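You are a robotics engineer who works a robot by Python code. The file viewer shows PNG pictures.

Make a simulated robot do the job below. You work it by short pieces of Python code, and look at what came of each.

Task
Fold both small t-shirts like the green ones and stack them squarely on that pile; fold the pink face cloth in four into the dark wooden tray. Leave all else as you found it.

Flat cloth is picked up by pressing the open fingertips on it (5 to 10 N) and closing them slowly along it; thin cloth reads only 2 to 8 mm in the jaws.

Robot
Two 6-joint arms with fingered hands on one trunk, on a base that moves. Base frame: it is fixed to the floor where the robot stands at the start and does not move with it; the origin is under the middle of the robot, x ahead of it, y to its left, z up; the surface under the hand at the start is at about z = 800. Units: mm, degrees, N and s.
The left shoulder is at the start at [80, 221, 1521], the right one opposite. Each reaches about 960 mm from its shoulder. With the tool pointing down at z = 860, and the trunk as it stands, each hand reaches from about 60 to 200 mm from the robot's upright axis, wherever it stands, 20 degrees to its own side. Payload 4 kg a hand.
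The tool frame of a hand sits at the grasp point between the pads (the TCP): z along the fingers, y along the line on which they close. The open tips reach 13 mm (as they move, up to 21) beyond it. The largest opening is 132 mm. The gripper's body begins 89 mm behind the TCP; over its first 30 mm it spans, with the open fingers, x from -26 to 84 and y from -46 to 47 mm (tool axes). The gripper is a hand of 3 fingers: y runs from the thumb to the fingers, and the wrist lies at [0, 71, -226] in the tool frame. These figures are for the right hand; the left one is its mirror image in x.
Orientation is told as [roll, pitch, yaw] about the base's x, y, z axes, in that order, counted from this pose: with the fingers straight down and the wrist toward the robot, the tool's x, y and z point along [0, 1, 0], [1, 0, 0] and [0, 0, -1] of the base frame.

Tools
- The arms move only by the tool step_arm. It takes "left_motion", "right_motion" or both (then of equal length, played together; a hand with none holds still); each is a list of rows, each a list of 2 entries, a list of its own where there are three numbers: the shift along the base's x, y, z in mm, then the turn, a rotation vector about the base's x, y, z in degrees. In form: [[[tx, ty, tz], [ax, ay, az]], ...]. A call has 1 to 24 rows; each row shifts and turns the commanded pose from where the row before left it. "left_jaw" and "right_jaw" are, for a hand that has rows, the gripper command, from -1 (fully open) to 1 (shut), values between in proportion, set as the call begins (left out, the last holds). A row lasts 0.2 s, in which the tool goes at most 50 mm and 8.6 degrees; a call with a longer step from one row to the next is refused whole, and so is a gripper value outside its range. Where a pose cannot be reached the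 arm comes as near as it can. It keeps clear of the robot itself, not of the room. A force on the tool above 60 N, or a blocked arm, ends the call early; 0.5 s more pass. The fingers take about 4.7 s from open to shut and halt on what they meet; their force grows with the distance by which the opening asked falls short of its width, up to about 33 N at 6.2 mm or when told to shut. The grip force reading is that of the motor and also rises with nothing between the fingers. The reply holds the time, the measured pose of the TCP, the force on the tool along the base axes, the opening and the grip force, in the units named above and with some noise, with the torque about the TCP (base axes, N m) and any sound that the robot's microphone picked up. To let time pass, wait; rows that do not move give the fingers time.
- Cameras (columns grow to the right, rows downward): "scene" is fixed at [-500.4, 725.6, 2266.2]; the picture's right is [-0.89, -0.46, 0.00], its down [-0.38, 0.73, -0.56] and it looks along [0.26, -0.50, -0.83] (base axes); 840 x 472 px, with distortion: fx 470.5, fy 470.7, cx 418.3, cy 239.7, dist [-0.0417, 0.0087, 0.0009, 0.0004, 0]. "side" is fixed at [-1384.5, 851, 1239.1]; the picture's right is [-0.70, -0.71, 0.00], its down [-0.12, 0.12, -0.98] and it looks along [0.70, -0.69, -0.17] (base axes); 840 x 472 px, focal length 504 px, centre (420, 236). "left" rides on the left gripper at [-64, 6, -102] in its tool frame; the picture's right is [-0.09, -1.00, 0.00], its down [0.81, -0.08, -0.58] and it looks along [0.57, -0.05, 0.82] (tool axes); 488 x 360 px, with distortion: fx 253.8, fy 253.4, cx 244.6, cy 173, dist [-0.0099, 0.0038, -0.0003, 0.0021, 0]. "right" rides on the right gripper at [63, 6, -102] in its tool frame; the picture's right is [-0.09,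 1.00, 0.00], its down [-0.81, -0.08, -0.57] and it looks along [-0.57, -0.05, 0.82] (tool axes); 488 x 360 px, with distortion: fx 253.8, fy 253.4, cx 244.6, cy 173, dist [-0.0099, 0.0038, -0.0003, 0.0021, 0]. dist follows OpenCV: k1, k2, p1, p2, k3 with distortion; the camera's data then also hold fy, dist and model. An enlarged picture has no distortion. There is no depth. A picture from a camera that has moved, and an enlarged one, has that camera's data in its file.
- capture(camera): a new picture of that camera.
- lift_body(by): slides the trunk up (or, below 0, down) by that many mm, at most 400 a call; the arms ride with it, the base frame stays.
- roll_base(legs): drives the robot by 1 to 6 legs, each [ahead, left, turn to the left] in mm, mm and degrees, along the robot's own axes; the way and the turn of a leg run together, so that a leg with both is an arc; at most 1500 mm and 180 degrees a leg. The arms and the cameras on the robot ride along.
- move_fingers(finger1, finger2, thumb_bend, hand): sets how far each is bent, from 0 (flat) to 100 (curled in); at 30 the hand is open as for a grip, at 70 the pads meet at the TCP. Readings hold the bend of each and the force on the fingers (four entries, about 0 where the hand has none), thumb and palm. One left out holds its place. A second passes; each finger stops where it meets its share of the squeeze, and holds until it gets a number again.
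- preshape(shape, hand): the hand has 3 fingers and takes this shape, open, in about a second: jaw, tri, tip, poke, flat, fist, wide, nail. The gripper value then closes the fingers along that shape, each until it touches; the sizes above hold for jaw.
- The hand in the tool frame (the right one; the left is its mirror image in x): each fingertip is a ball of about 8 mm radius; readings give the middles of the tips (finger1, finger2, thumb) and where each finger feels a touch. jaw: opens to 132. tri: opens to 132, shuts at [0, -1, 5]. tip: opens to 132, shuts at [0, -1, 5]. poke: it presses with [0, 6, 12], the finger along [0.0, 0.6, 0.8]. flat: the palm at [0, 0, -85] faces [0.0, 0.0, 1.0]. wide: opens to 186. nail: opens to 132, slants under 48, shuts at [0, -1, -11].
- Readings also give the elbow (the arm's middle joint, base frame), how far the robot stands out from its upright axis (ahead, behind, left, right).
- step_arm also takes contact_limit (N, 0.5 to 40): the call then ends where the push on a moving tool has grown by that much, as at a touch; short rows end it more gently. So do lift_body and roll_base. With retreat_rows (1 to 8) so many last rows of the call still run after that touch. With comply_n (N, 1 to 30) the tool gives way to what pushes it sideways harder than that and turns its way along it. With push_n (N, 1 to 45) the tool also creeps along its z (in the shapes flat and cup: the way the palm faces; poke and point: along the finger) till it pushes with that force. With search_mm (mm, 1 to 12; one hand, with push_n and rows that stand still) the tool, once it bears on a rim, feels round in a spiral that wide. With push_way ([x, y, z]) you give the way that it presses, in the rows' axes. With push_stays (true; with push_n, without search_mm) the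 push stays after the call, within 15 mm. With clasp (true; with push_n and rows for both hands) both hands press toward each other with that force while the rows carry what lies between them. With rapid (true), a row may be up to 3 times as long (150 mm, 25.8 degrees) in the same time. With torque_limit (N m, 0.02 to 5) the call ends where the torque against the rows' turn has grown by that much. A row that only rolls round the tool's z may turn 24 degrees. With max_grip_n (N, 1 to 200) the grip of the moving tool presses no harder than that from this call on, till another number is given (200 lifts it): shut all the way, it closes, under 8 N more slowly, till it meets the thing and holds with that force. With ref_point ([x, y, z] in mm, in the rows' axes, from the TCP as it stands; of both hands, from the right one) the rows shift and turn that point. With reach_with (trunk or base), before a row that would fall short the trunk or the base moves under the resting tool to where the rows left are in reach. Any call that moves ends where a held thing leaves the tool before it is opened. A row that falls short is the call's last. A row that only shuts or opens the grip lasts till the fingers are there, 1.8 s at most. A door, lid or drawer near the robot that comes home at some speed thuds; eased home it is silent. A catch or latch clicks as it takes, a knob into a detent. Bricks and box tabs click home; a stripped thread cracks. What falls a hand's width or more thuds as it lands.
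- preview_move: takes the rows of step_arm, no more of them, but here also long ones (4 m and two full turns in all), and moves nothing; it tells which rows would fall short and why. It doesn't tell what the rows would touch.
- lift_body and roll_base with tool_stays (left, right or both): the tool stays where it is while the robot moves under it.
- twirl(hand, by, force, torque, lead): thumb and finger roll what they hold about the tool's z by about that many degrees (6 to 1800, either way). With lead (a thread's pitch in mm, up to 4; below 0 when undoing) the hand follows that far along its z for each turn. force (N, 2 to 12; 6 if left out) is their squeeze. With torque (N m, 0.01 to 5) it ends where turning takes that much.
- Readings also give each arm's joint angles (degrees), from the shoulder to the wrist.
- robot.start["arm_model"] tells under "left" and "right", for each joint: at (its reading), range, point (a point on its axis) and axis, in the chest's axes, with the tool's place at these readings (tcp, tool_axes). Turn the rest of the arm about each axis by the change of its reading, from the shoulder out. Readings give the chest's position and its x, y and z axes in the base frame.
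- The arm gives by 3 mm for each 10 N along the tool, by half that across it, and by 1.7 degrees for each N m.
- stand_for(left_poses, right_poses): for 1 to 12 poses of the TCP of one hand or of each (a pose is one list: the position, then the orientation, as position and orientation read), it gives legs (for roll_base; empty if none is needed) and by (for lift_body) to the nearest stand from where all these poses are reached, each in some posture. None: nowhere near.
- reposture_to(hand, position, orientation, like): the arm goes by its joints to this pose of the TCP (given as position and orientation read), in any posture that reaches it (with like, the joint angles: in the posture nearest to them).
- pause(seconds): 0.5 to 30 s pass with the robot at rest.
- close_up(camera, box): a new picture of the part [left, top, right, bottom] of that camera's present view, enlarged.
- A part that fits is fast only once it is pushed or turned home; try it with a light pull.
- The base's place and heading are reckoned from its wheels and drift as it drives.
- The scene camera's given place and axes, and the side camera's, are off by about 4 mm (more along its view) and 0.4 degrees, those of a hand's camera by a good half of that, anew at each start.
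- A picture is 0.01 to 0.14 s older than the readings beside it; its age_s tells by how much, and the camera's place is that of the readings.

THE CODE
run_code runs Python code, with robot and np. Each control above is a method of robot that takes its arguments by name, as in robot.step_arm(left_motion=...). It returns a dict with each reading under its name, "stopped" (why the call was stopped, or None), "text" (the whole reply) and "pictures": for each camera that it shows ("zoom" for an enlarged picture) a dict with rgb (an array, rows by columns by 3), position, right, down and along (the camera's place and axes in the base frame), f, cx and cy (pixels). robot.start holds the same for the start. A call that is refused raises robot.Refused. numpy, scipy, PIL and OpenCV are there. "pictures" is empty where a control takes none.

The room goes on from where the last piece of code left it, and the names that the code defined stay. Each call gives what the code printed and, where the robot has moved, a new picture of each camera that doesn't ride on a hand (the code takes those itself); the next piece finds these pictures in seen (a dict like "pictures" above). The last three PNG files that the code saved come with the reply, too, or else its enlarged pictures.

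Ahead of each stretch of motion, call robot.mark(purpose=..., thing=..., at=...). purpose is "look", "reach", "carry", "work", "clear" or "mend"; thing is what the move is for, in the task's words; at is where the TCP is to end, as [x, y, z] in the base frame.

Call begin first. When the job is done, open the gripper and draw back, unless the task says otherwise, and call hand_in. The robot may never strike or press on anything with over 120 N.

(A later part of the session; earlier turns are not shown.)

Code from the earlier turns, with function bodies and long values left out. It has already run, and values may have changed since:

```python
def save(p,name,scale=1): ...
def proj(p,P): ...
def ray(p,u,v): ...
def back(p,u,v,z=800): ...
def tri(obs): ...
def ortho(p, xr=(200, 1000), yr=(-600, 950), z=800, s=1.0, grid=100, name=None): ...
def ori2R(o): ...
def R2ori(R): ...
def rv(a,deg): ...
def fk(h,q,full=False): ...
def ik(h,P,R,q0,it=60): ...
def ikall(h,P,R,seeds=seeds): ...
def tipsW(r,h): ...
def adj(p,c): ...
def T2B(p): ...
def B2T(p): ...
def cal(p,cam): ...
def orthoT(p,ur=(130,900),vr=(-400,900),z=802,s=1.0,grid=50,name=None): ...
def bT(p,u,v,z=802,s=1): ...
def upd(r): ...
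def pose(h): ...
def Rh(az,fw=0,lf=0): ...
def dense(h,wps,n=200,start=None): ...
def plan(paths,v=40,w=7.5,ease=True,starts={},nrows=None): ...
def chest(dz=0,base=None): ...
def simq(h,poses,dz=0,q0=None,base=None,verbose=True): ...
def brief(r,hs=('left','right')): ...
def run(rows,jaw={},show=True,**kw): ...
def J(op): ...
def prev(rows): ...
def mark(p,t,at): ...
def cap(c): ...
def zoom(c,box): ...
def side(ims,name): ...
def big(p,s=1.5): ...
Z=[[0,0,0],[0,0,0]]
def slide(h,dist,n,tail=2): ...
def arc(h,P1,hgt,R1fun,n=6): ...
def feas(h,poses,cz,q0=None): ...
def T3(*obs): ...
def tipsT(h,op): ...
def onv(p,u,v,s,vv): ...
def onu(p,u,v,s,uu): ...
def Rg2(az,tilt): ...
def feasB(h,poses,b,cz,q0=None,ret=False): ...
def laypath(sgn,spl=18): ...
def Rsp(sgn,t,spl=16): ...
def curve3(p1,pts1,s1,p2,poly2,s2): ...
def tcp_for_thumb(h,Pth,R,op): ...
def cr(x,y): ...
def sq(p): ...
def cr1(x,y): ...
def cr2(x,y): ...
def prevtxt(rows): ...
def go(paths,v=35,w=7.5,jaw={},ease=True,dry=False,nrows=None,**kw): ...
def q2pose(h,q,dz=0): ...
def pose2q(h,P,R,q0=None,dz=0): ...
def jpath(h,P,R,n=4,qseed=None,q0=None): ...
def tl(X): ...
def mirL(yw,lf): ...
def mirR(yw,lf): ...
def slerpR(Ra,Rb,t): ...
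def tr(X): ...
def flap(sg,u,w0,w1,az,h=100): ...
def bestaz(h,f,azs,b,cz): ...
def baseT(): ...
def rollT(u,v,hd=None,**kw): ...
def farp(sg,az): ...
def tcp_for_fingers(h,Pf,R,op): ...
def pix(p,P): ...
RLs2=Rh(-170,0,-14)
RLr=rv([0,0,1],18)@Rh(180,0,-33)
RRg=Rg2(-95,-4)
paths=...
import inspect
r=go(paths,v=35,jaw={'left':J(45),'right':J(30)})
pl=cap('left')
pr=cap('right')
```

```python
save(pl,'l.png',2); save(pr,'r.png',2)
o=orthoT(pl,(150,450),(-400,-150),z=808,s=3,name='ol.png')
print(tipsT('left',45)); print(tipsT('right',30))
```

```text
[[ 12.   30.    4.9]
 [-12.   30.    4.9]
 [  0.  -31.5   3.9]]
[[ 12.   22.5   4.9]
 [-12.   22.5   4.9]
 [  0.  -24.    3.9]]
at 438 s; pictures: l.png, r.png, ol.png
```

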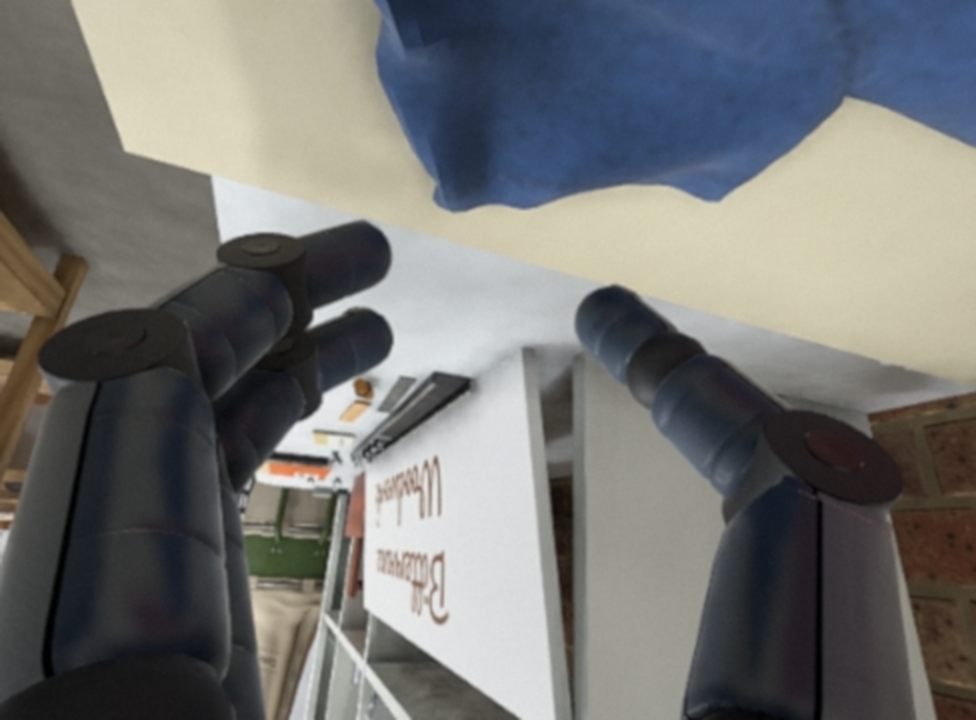

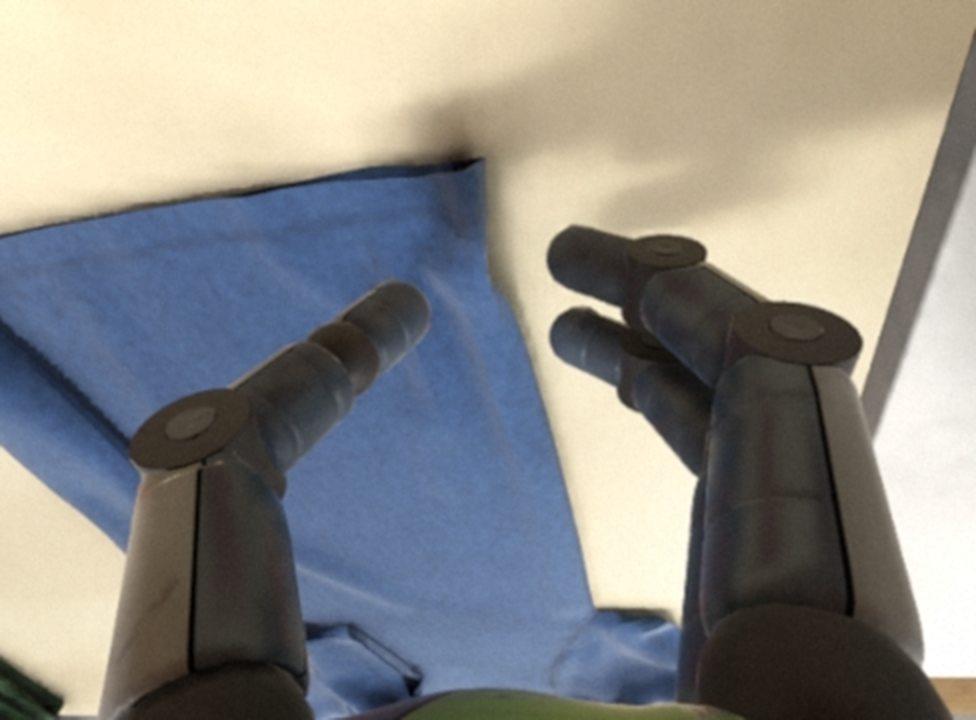

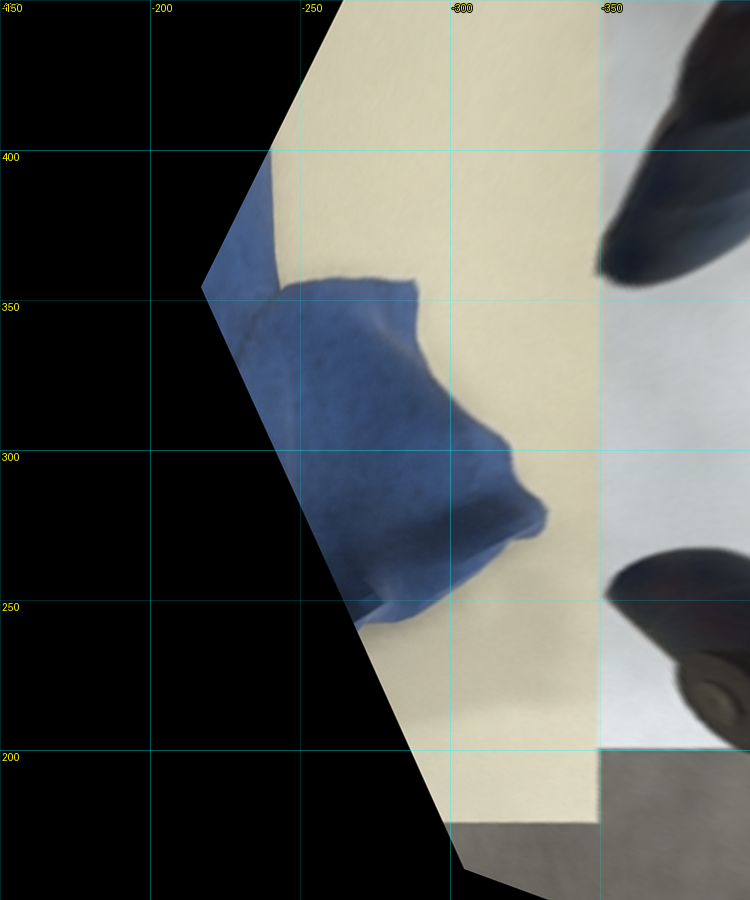

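```python
o=orthoT(pr,(450,700),(-330,-80),z=806,s=3,name='or.png')
for (x,y) in [(484,160),(487,230),(490,280),(520,325),(592,605),(0,238)]:
    print((x,y),np.round(bT(pr,x,y,804,2)),np.round(bT(pr,x,y,815,2)))
zz=zoom('right',[180,50,320,190]); save(zz,'z.png')
```

```text
(484, 160) [ 640. -226.  804.] [ 643. -228.  815.]
(487, 230) [ 618. -223.  804.] [ 622. -225.  815.]
(490, 280) [ 600. -221.  804.] [ 605. -223.  815.]
(520, 325) [ 580. -229.  804.] [ 587. -230.  815.]
(592, 605) [ 379. -242.  804.] [ 400. -243.  815.]
(0, 238) [642. -48. 804.] [645. -62. 815.]
at 438 s; pictures: or.png, z.png
```

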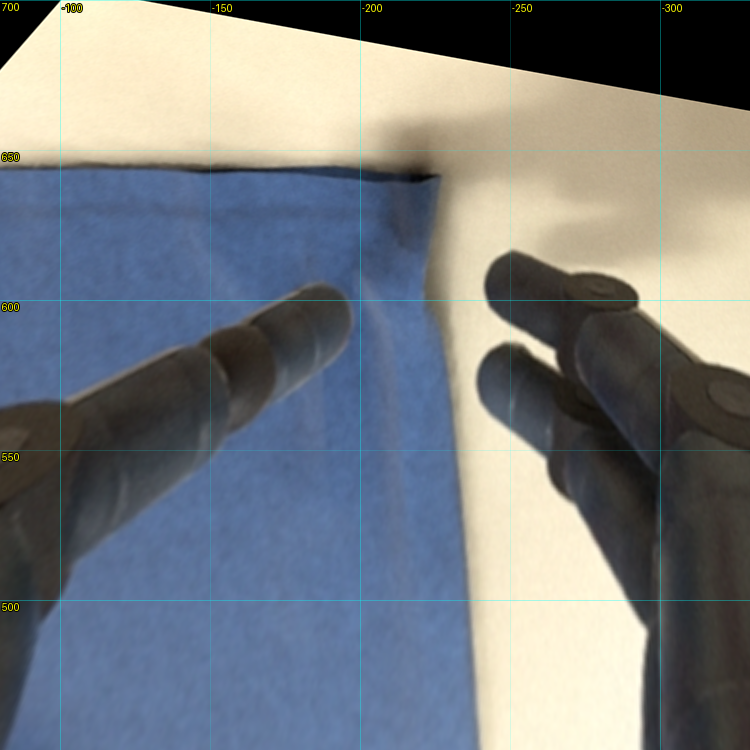

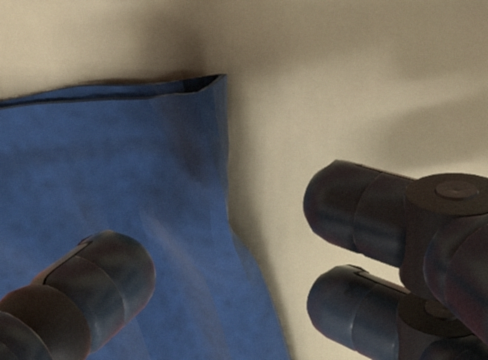

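```python
print(r['text'][:2500])
PL,RL=pose('left'); PR,RR=pose('right')
print(np.round(RL,2))
```

```text
time_s: 437.9
left_position: [224.9, -335.0, 867.8]
left_orientation: [32.8, -0.1, -172.0]
left_force: [-1.8, 0.9, -2.3]
left_wrist_torque: [-0.33, -0.33, 0.08]
left_opening: 44.5
left_grip_force: 0.1
left_shape: jaw
left_bend: [57.0, 57.0, 56.0]
left_finger forces: [0.1, 0.0, 0.0, 0.1, 0.0, 0.1]
left_fingertips: [[-12.3, 30.4, 5.2], [11.7, 30.0, 5.2], [0.0, -31.7, 4.4]]
left_joint angles: [-79.7, -4.1, 0.0, 94.5, -47.0, -71.2, -62.0]
left_elbow: [134.0, 120.0, 1093.0]
right_position: [570.5, -333.1, 862.4]
right_orientation: [0.1, 3.8, -104.9]
right_force: [0.4, 0.0, 0.5]
right_wrist_torque: [-0.02, 0.07, 0.02]
right_opening: 29.1
right_grip_force: 0.2
right_shape: jaw
right_bend: [61.0, 61.0, 61.0]
right_finger forces: [0.0, 0.0, 0.0, 0.1, 0.0, 0.0]
right_fingertips: [[11.7, 22.6, 5.5], [-11.8, 22.7, 5.7], [0.6, -23.6, 3.9]]
right_joint angles: [2.7, 19.3, 0.0, 69.7, 43.7, -87.5, 90.7]
right_elbow: [213.0, -339.0, 1129.0]
left joints allow a turn about the tool's z of: [70.0, -30.0]
right joints allow a turn about the tool's z of: [50.0, -60.0]
trunk travel left (down, up): [-723.0, 117.0]
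robot x, y, heading: [18.0, -73.1, -10.1]
stands out: [680.0, 290.0, 300.0, 300.0]
chest position: [19.6, -74.4, 1469.9]
chest axes: [[0.9849, -0.1731, -0.0018], [0.1731, 0.9849, 0.0006], [0.0016, -0.0009, 1.0]]
stops so far: 1
[[ 0.26 -0.95  0.17]
 [-0.8  -0.31 -0.52]
 [ 0.54  0.   -0.84]]
at 438 s; pictures: none, as the robot has not moved
```

```python
xx=np.array([1.,0,0])
RL2=RLr@rv(xx,-5)
PL2=np.array([273,-299,820.])
t=tipsT('left',45)
print(np.round([PL2+RL2@k for k in t],1))
RRg=Rg2(-95,-4)
PR2=tcp_for_fingers('right',np.array([620,-247,812.]),RRg,30)
print(PR2, np.round([PR2+RRg@k for k in tipsT('right',30)],1))
paths={'left':[(PL2,RL2)],'right':[(PR2,RRg)]}
r=go(paths,v=20)
pl=cap('left'); pr=cap('right'); save(pl,'l.png',2); save(pr,'r.png',2)
```

```text
[[ 247.7 -319.1  824.6]
 [ 241.4 -300.   811.6]
 [ 303.6 -292.8  814.4]]
[ 621.92643689 -224.98072564  818.45758451] [[ 632.  -248.   812. ]
 [ 608.  -246.   812. ]
 [ 624.  -200.9  816.2]]
left err 0.2 margins [ 28.  62.  54. 118.  46. 110.] maxstep 3 q [-77.  -3.   0.  86. -44. -62. -60.] | wrist u<=185 v -195..-194 elbow u>=109 v 131..138 z>=1093
right err 0.3 margins [104.  86.  55. 119.  29.  82.] maxstep 4 q [  2.  22.   0.  57.  45. -81.  85.] | wrist u<=614 v -313..-310 elbow u>=273 v -298..-298 z>=1131
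t 439.3 stopped: None
  left [ 273.4 -298.1  820.1] az -165 zdir [ 0.09 -0.54 -0.84] F [-1.3  0.4 -1.5] open 44.5 grip 0.1 ff [0.0, 0.0, 0.0, 0.0, 0.0, 0.0]
  right [ 622.2 -224.   818.4] az -95 zdir [ 0.01  0.07 -1.  ] F [ 0.1 -0.4  0.3] open 29.1 grip 0.0 ff [0.1, 0.1, 0.0, 0.0, 0.0, 0.1]
at 439 s; pictures: scene, side, l.png, r.png
```

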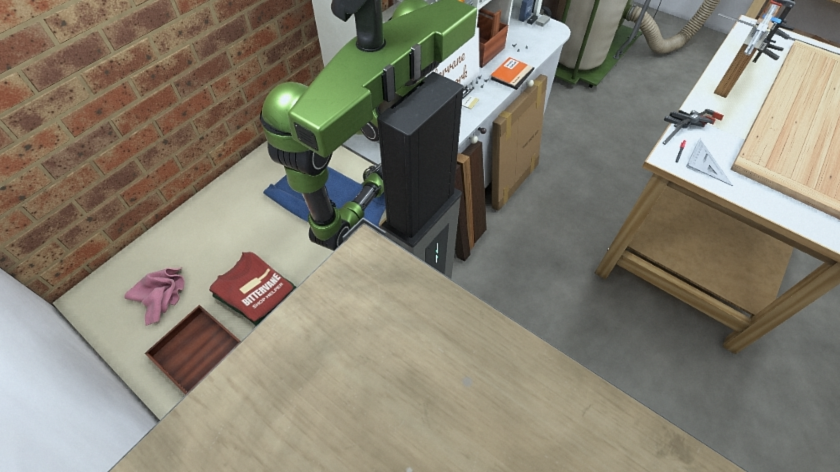

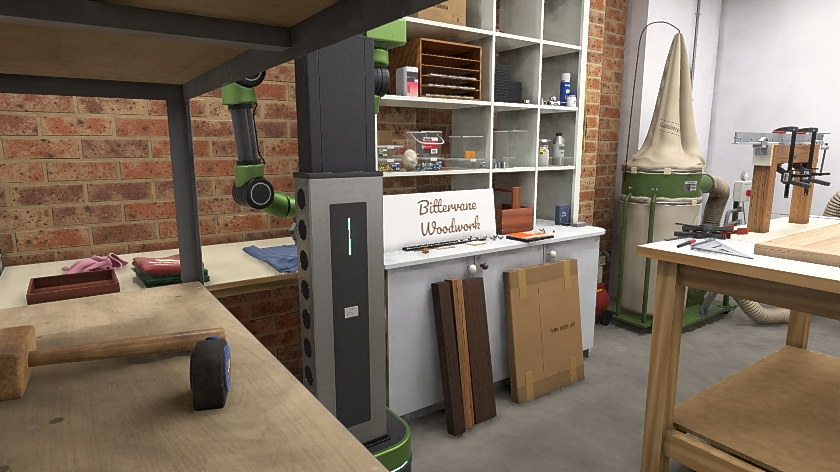

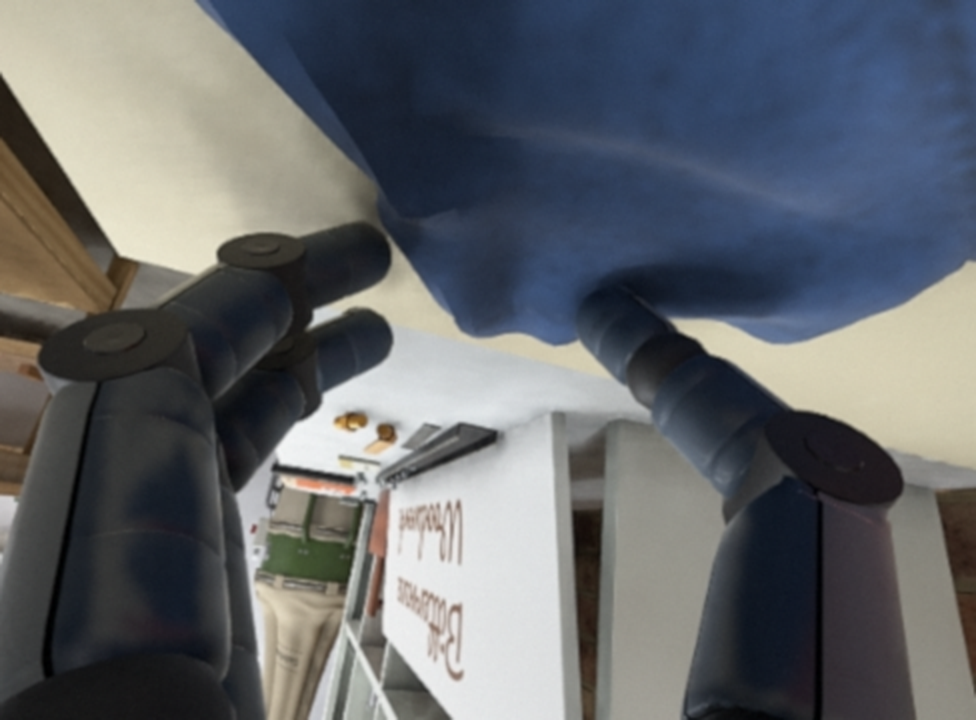

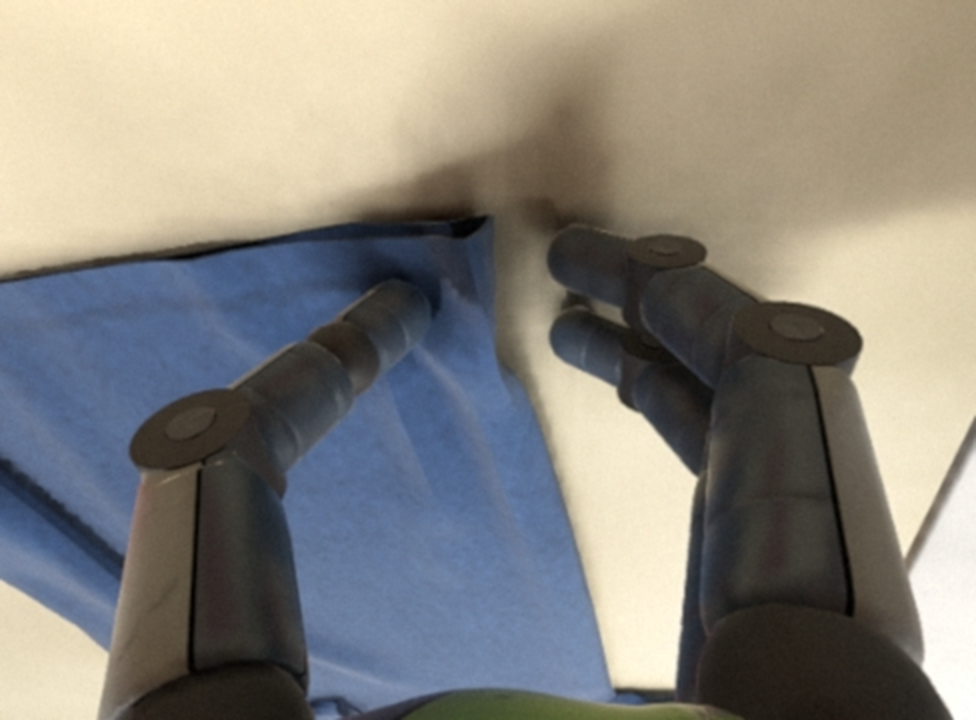

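```python
r=run({'right':[Z]*3},push_n=3.5)
rowsR=slide('right',-15,6,4)
rowsL=[[[0,0,-1.2],[0,0,0]]]*2+[Z]*(len(rowsR)-2)
r=run({'left':rowsL,'right':rowsR},jaw={'left':1,'right':1})
pl=cap('left'); pr=cap('right'); save(pl,'l.png',2); save(pr,'r.png',2)
```

```text
t 440.3 stopped: None
  right [ 621.9 -223.9  816.2] az -95 zdir [ 0.01  0.06 -1.  ] F [-1.3 -0.7  4.2] open 29.4 grip 0.0 ff [1.6, 1.9, 0.0, 0.1, 0.0, 0.0]
t 442.9 stopped: None
  left [ 271.9 -299.3  820.8] az -165 zdir [ 0.08 -0.55 -0.83] F [-4.7 -0.   6.3] open 0.0 grip 0.0 ff [8.2, 0.0, 0.0, 0.0, 0.0, 0.0]
  right [ 623.3 -208.4  815.9] az -95 zdir [ 0.    0.07 -1.  ] F [ 0.6 -0.4  2.7] open 0.0 grip 32.9 ff [0.0, 0.1, 0.1, 0.1, 0.0, 0.2]
at 443 s; pictures: scene, side, l.png, r.png
```

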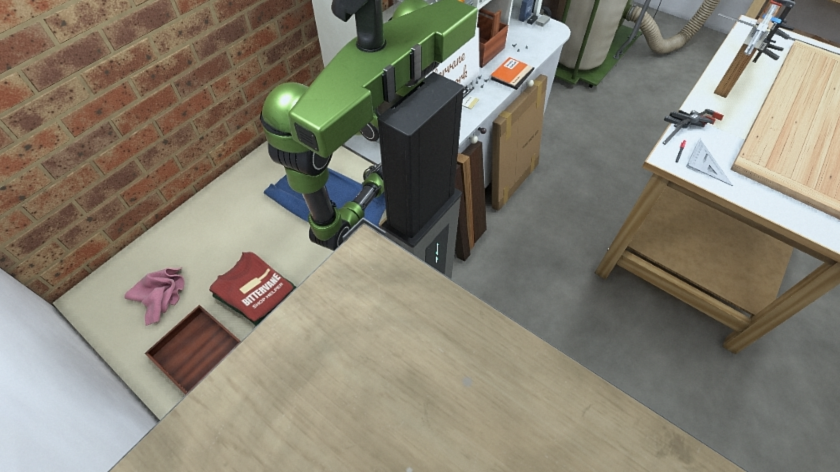

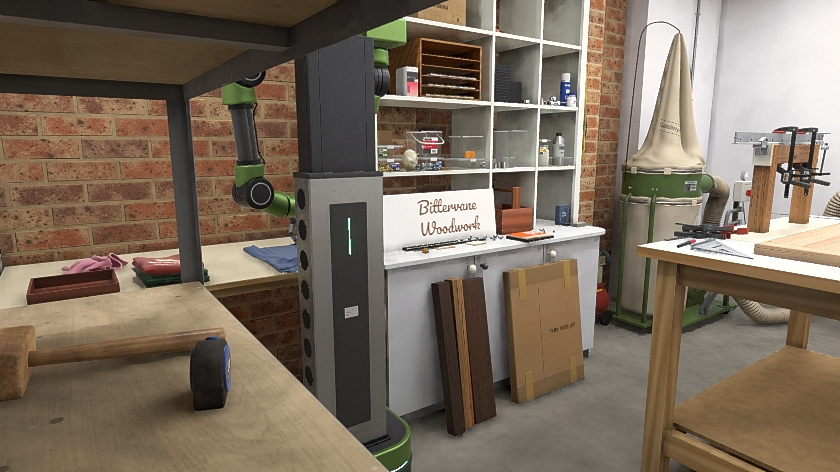

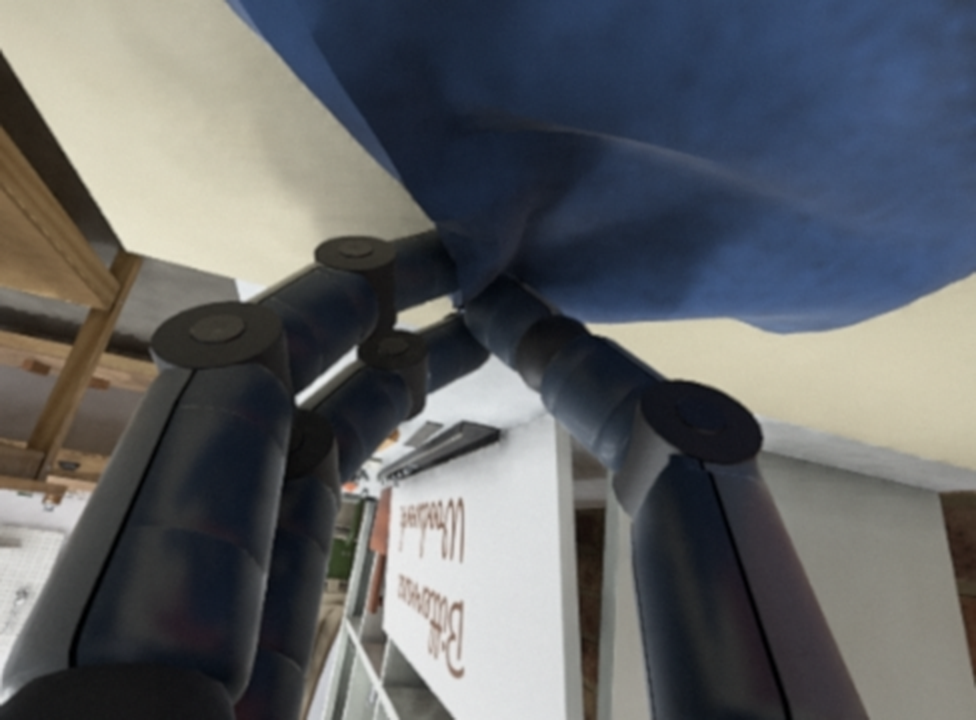

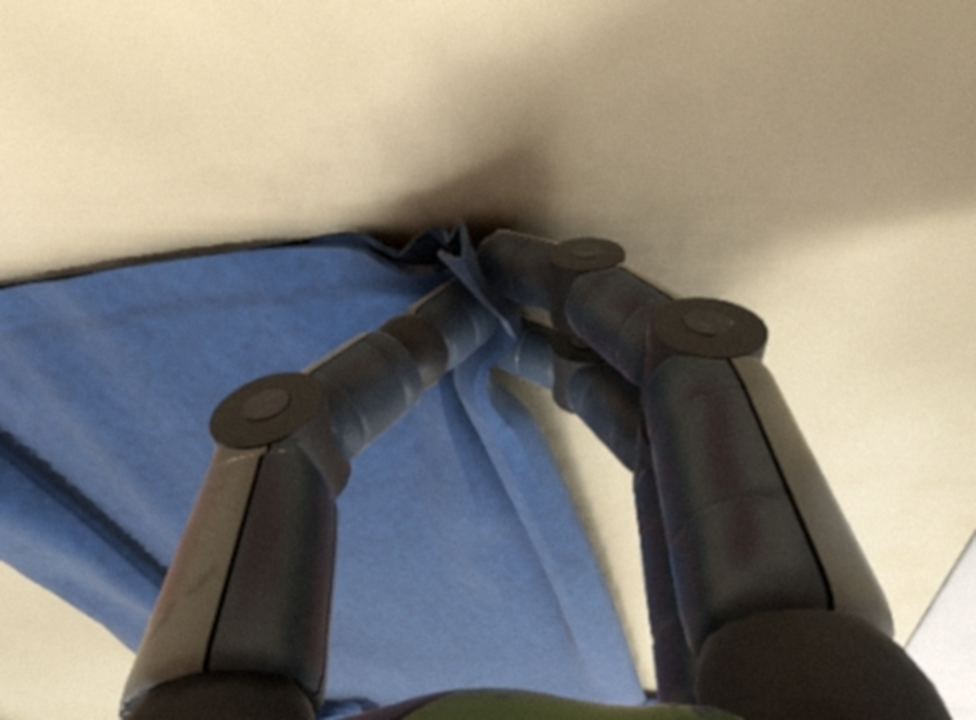

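```python
print('\n'.join(l for l in r['text'].split('\n') if l.startswith('left')))
zz=zoom('left',[170,70,310,200]); save(zz,'z.png',2)
```

```text
left_position: [215.8, -342.0, 820.8]
left_orientation: [33.4, -4.3, -174.7]
left_force: [-4.6, 0.8, 6.3]
left_mean force: [-4.08, 0.81, 4.52]
left_wrist_torque: [-0.21, -0.04, 0.09]
left_opening: 0.0
left_grip_force: 0.0
left_shape: jaw
left_bend: [68.0, 71.0, 70.0]
left_finger forces: [8.2, 0.0, 0.0, 0.0, 0.0, 0.0]
left_fingertips: [[-11.8, 10.4, 6.9], [11.6, 3.5, 6.7], [0.5, -3.4, 5.3]]
left_touch: [[-15.4, 10.1, 14.9], -, -]
left_joint angles: [-77.9, -2.8, 0.0, 85.8, -44.2, -62.0, -59.2]
left_elbow: [135.0, 111.0, 1094.0]
left joints allow a turn about the tool's z of: [70.0, -270.0]
at 443 s; pictures: z.png
```

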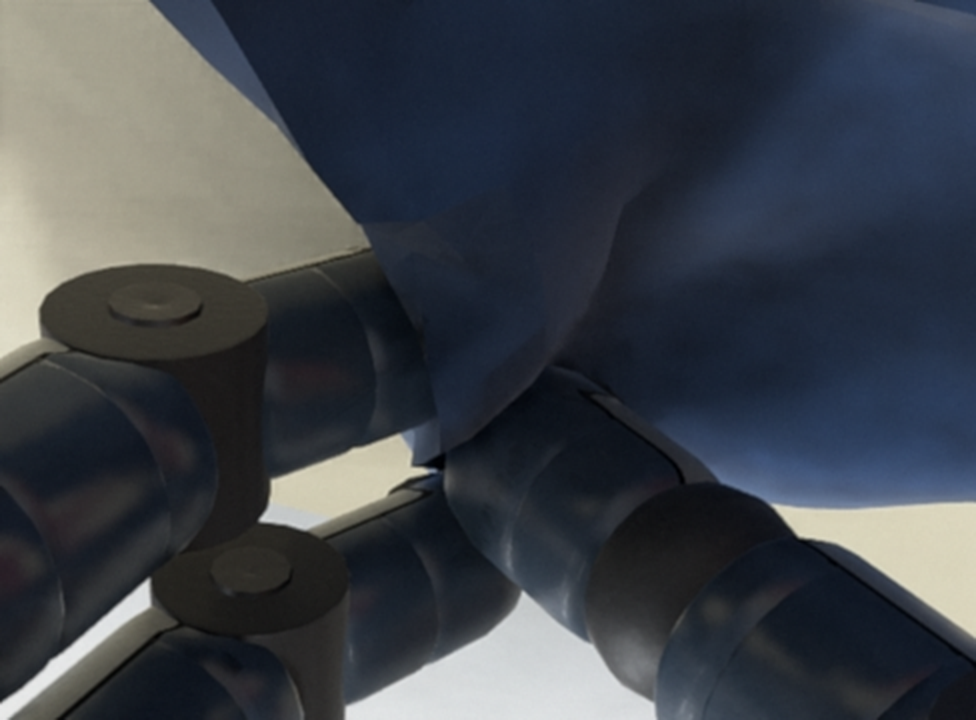

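```python
r=run({'left':[[[0,0,2.5],[0,0,0]],[[0,0,2.5],[0,0,0]],Z,Z,Z]},jaw={'left':1})
print('\n'.join(l for l in r['text'].split('\n') if l.startswith('left')))
zz=zoom('left',[170,70,310,200]); save(zz,'z.png',2)
```

```text
t 444.3 stopped: None
  left [ 272.8 -298.1  822.6] az -165 zdir [ 0.09 -0.54 -0.83] F [-1.9  0.5 -2.6] open 0.0 grip 14.9 ff [0.0, 0.0, 0.0, 0.0, 0.0, 0.1]
left_position: [216.9, -340.9, 822.6]
left_orientation: [33.2, -3.9, -174.7]
left_force: [-1.8, 0.8, -2.6]
left_mean force: [-1.82, 0.73, -2.3]
left_wrist_torque: [-0.36, -0.33, 0.13]
left_opening: 0.0
left_grip_force: 14.9
left_shape: jaw
left_bend: [70.0, 74.0, 70.0]
left_finger forces: [0.0, 0.0, 0.0, 0.0, 0.0, 0.1]
left_fingertips: [[-11.7, 6.7, 6.0], [11.7, -3.3, 4.4], [-0.6, -1.2, 3.2]]
left_joint angles: [-78.0, -3.0, 0.0, 86.4, -44.4, -62.6, -59.5]
left_elbow: [135.0, 113.0, 1094.0]
left joints allow a turn about the tool's z of: [70.0, -70.0]
at 444 s; pictures: scene, side, z.png
```

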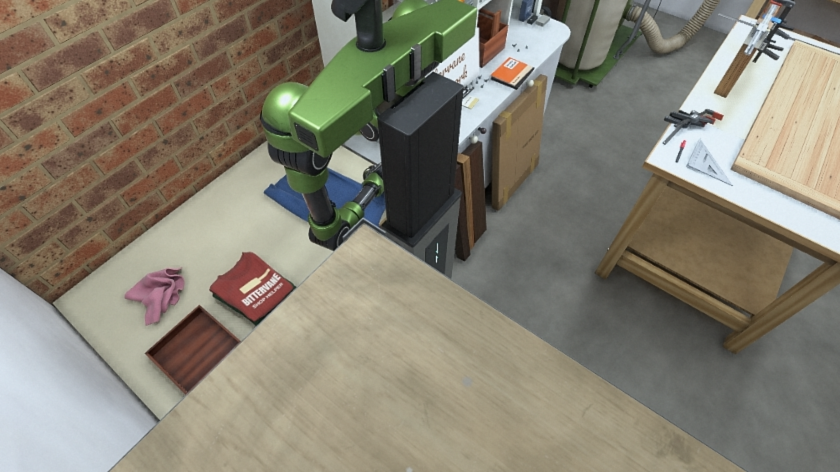

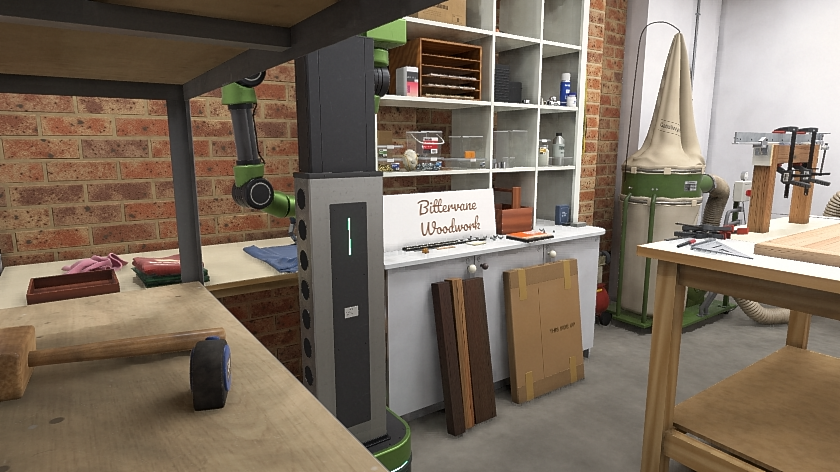

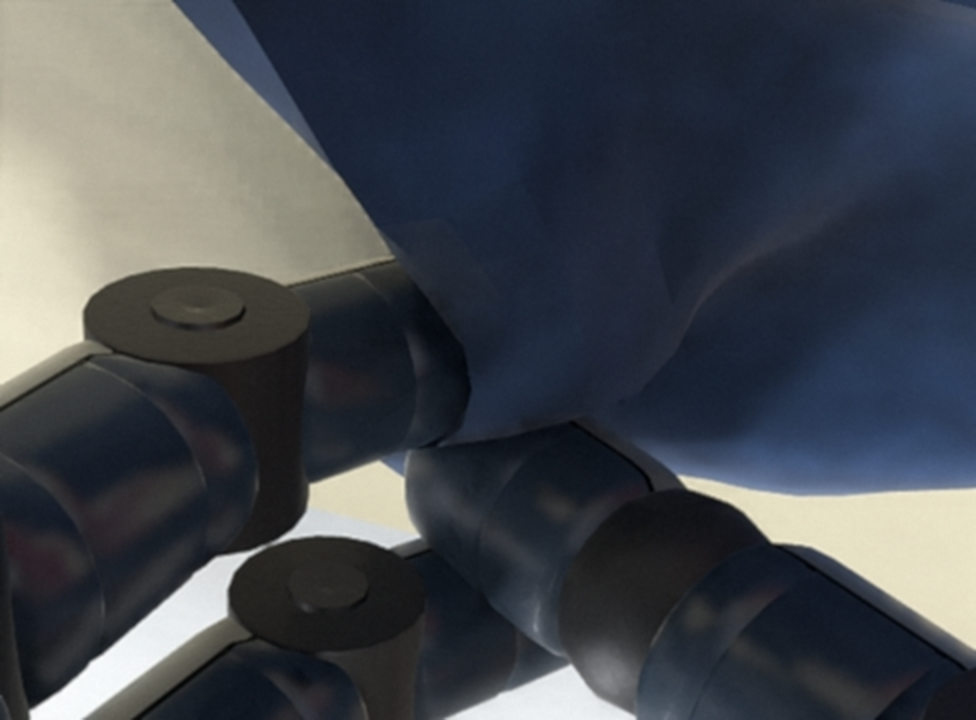

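```python
mark('work','blue t-shirt right flap',[272,-30,835])
PL,RL=pose('left'); PR,RR=pose('right')
paths={'left':[(np.array([272,-291,848.]),RL)],'right':[(np.array([623,-205,826.]),RR)]}
r=go(paths,v=15)
print('\n'.join(l for l in r['text'].split('\n') if l.startswith('left') and ('bend' in l or 'tips' in l)))
pl=cap('left'); pr=cap('right'); save(pl,'l.png',2)
```

```text
left err 0.3 margins [ 30.  61.  55. 120.  50. 109.] maxstep 3 q [-77.  -5.   0.  92. -43. -65. -63.] | wrist u<=184 v -192..-187 elbow u>=108 v 136..144 z>=1093
right err 0.1 margins [107.  88.  54. 119.  35.  85.] maxstep 1 q [  0.  22.   0.  58.  45. -80.  87.] | wrist u<=617 v -294..-291 elbow u>=285 v -292..-291 z>=1138
t 445.4 stopped: None
  left [ 272.6 -291.7  847.5] az -165 zdir [ 0.09 -0.54 -0.84] F [-1.4 -0.  -3. ] open 0.0 grip 15.1 ff [0.0, 0.1, 0.0, 0.0, 0.0, 0.1]
  right [ 623.3 -205.1  824.9] az -95 zdir [ 0.    0.07 -1.  ] F [-0.1 -0.1  0. ] open 0.0 grip 33.3 ff [0.0, 0.1, 0.0, 0.0, 0.0, 0.0]
left_bend: [70.0, 74.0, 70.0]
left_fingertips: [[-11.7, 6.7, 6.0], [11.4, -3.2, 4.1], [-0.6, -1.2, 3.2]]
at 446 s; pictures: scene, side, l.png
```

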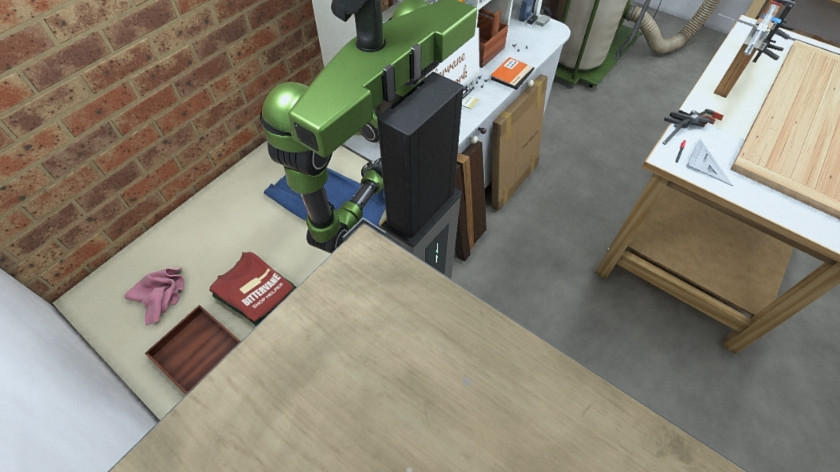

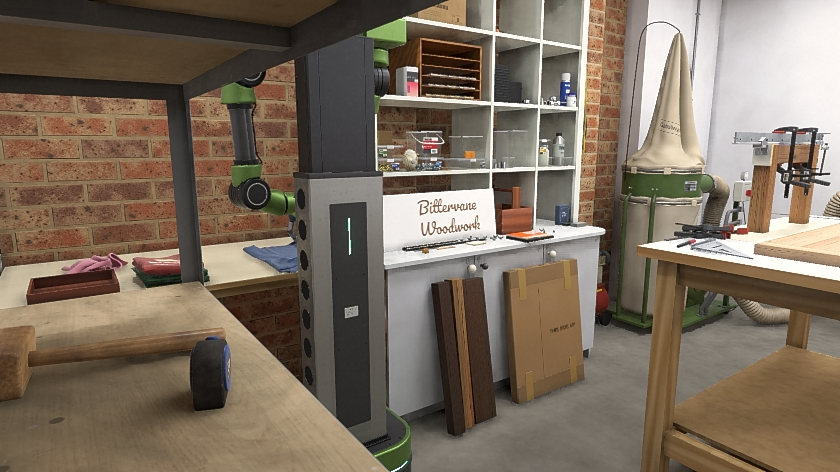

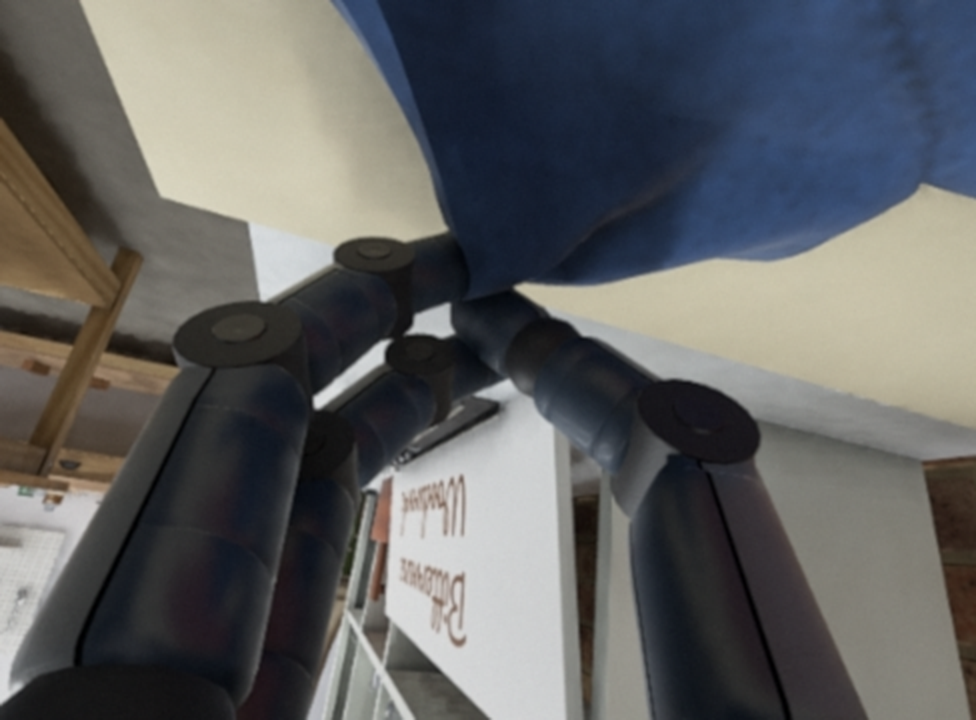

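```python
RLe=Rh(-172,0,-28)
pl_=[(272,-255,897),(272,-199,935),(272,-132,941),(272,-72,912),(272,-40,870)]
pr_=[(623,-194,842),(623,-175,852),(623,-150,855),(623,-127,848),(623,-114,838)]
RRe=Rg2(-93,20)
paths={'left':[(np.array(p,float),slerpR(RL,RLe,(i+1)/5)) for i,p in enumerate(pl_)],
       'right':[(np.array(p,float),slerpR(RR,RRe,(i+1)/5)) for i,p in enumerate(pr_)]}
go(paths,v=22,dry=True)
```

```text
left err 0.5 margins [ 30.  28.  19. 122.  43.  65.] maxstep 5 q [ -45.  -38.    0.  121.  -21.  -43. -107.] | wrist u<=201 v -182..57 elbow u>=-36 v 149..302 z>=1093
right err 0.4 margins [ 87.  88.  50. 120.  34.  63.] maxstep 3 q [-20.  29.   0.  52.  19. -74. 109.] | wrist u<=623 v -286..-103 elbow u>=281 v -289..-216 z>=1136
ok 16 rows
at 446 s; pictures: scene, side
```

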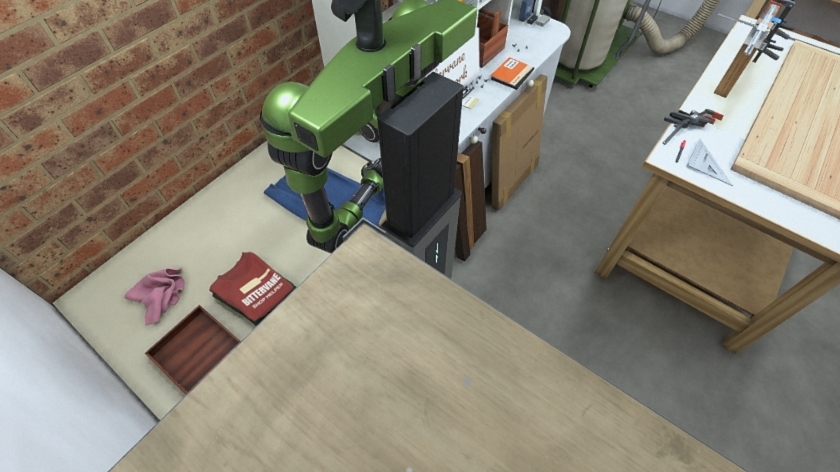

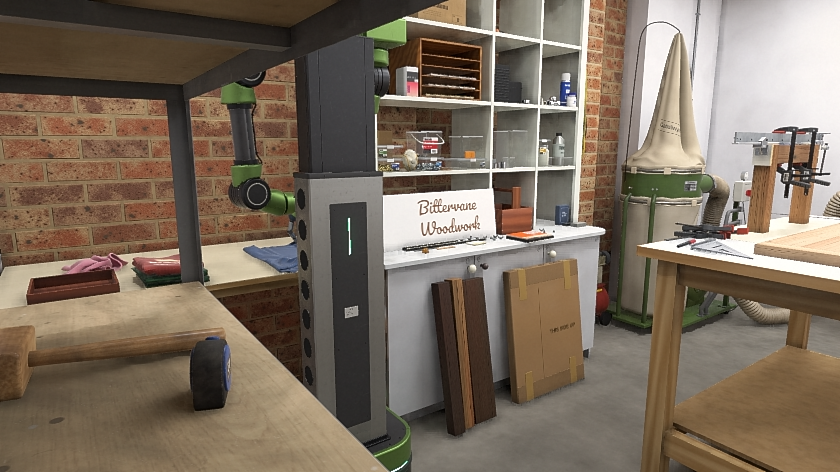

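```python
r=go(paths,v=22)
pl=cap('left'); pr=cap('right'); save(pl,'l.png',2); save(pr,'r.png',2)
o=orthoT(pr,(150,700),(-300,120),z=808,s=1.7,name='or.png')
```

```text
left err 0.5 margins [ 30.  28.  19. 122.  43.  65.] maxstep 5 q [ -45.  -38.    0.  121.  -21.  -43. -107.] | wrist u<=201 v -182..57 elbow u>=-36 v 149..302 z>=1093
right err 0.4 margins [ 87.  88.  50. 120.  34.  63.] maxstep 3 q [-20.  29.   0.  52.  19. -74. 109.] | wrist u<=623 v -286..-103 elbow u>=281 v -289..-216 z>=1136
t 450.0 stopped: None
  left [272.2 -39.2 870.6] az -173 zdir [ 0.01 -0.47 -0.88] F [-2.   0.3 -2.1] open 0.0 grip 14.7 ff [0.0, 0.1, 0.0, 0.0, 0.0, 0.0]
  right [ 623.5 -114.2  838.3] az -93 zdir [-0.01 -0.34 -0.94] F [-0.1  0.5  0.9] open 0.0 grip 32.8 ff [0.0, 0.1, 0.0, 0.1, 0.0, 0.1]
at 450 s; pictures: scene, side, l.png, r.png, or.png
```

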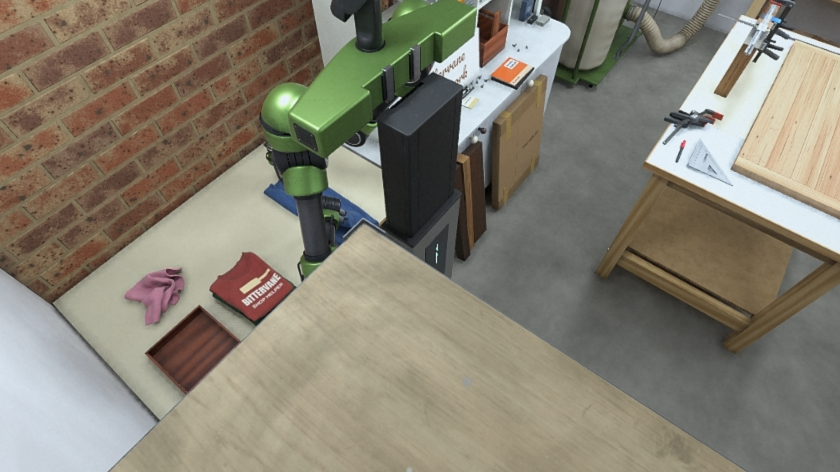

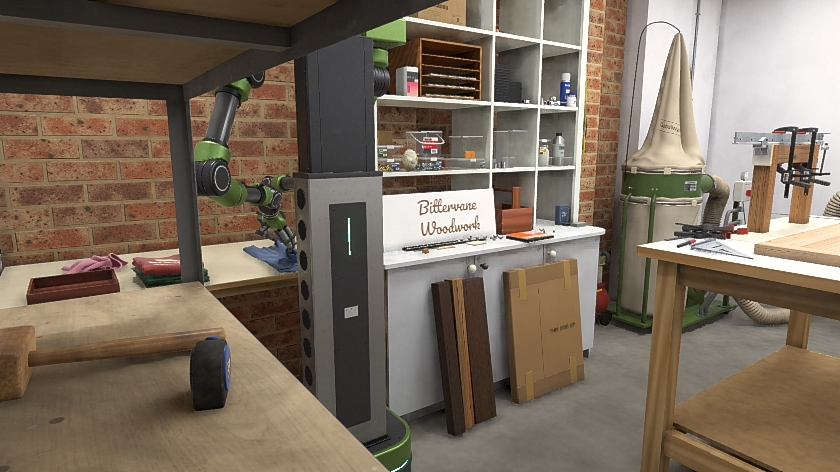

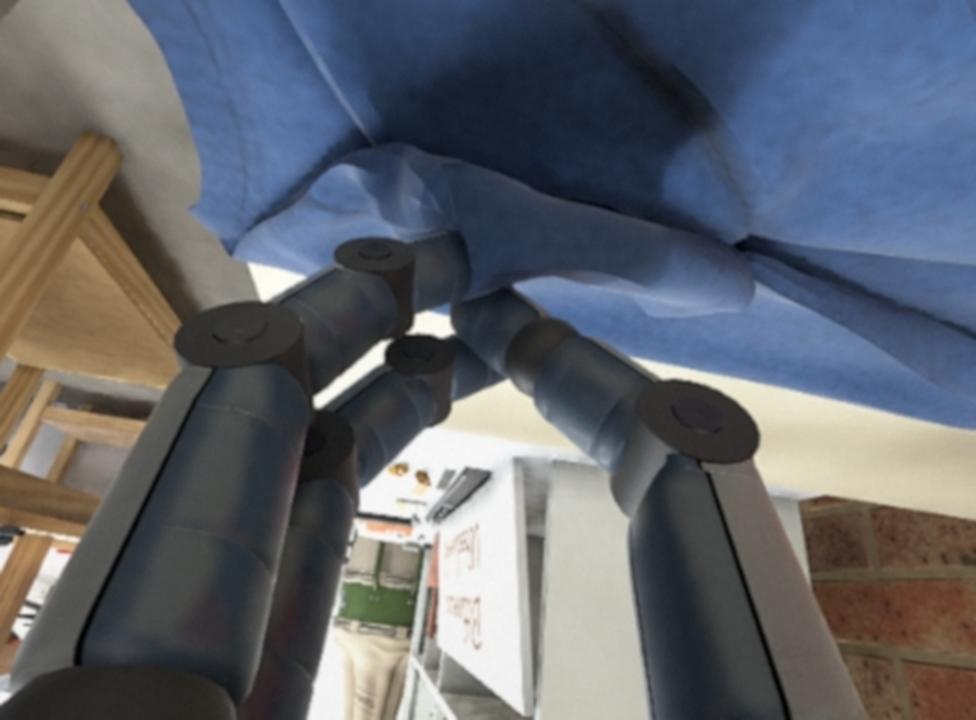

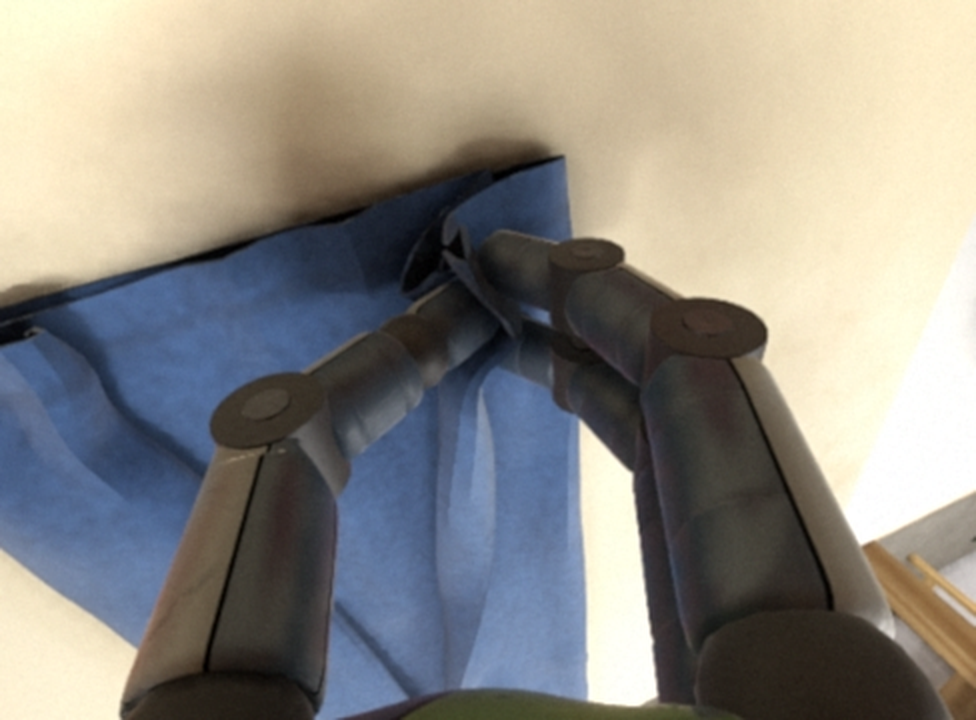

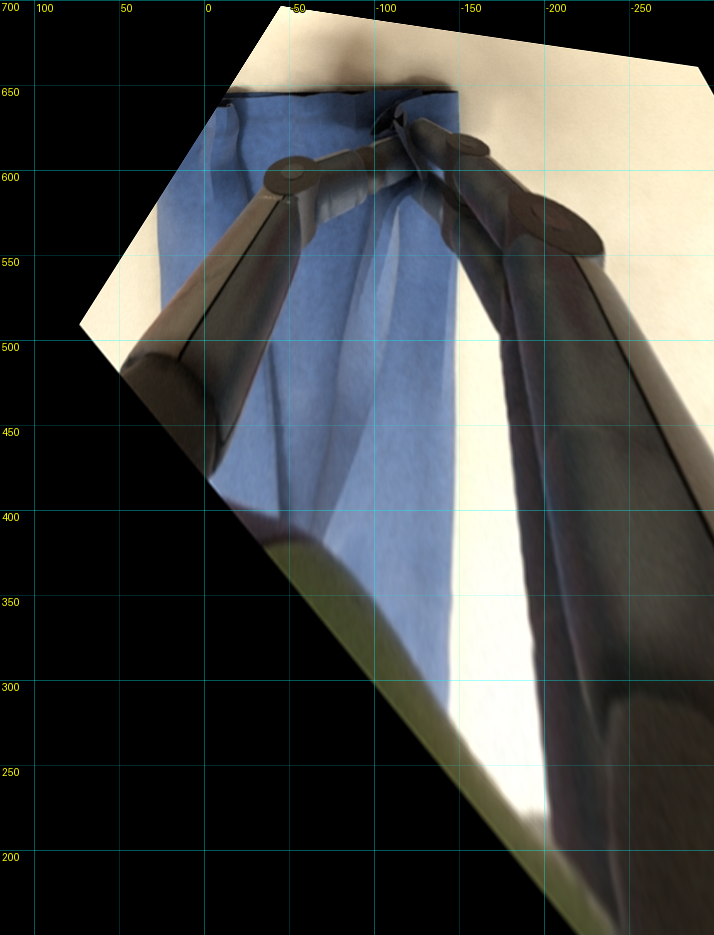

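```python
PL,RL=pose('left'); PR,RR=pose('right')
paths={'left':[(np.array([272,-47,852.]),RL),(np.array([272,-57,840.]),RL)],'right':[(np.array([623,-119,832.]),RR),(np.array([623,-126,827.]),RR)]}
r=go(paths,v=10)
pl=cap('left'); pr=cap('right'); save(pl,'l.png',2); 
o=orthoT(pr,(150,700),(-300,120),z=808,s=1.7,name='or.png')
o=orthoT(pl,(130,500),(-300,120),z=812,s=2,name='ol.png')
```

```text
left err 0.2 margins [ 57.  28.  26. 137.  72.  67.] maxstep 2 q [-50. -35.   0. 115. -27. -42. -97.] | wrist u<=200 v 40..57 elbow u>=-34 v 293..294 z>=1140
right err 0.2 margins [ 87.  95.  49. 145.  41.  63.] maxstep 2 q [-19.  29.   0.  51.  19. -73. 107.] | wrist u<=622 v -114..-103 elbow u>=309 v -220..-216 z>=1160
t 451.9 stopped: None
  left [271.8 -57.9 839.6] az -173 zdir [-0.   -0.47 -0.88] F [-1.4  1.1 -2.2] open 0.0 grip 14.9 ff [0.0, 0.0, 0.0, 0.0, 0.0, 0.0]
  right [ 622.4 -126.   826.9] az -93 zdir [-0.01 -0.34 -0.94] F [-0.   0.2  1.3] open 0.0 grip 33.1 ff [0.1, 0.1, 0.1, 0.0, 0.0, 0.0]
at 452 s; pictures: scene, side, l.png, or.png, ol.png
```

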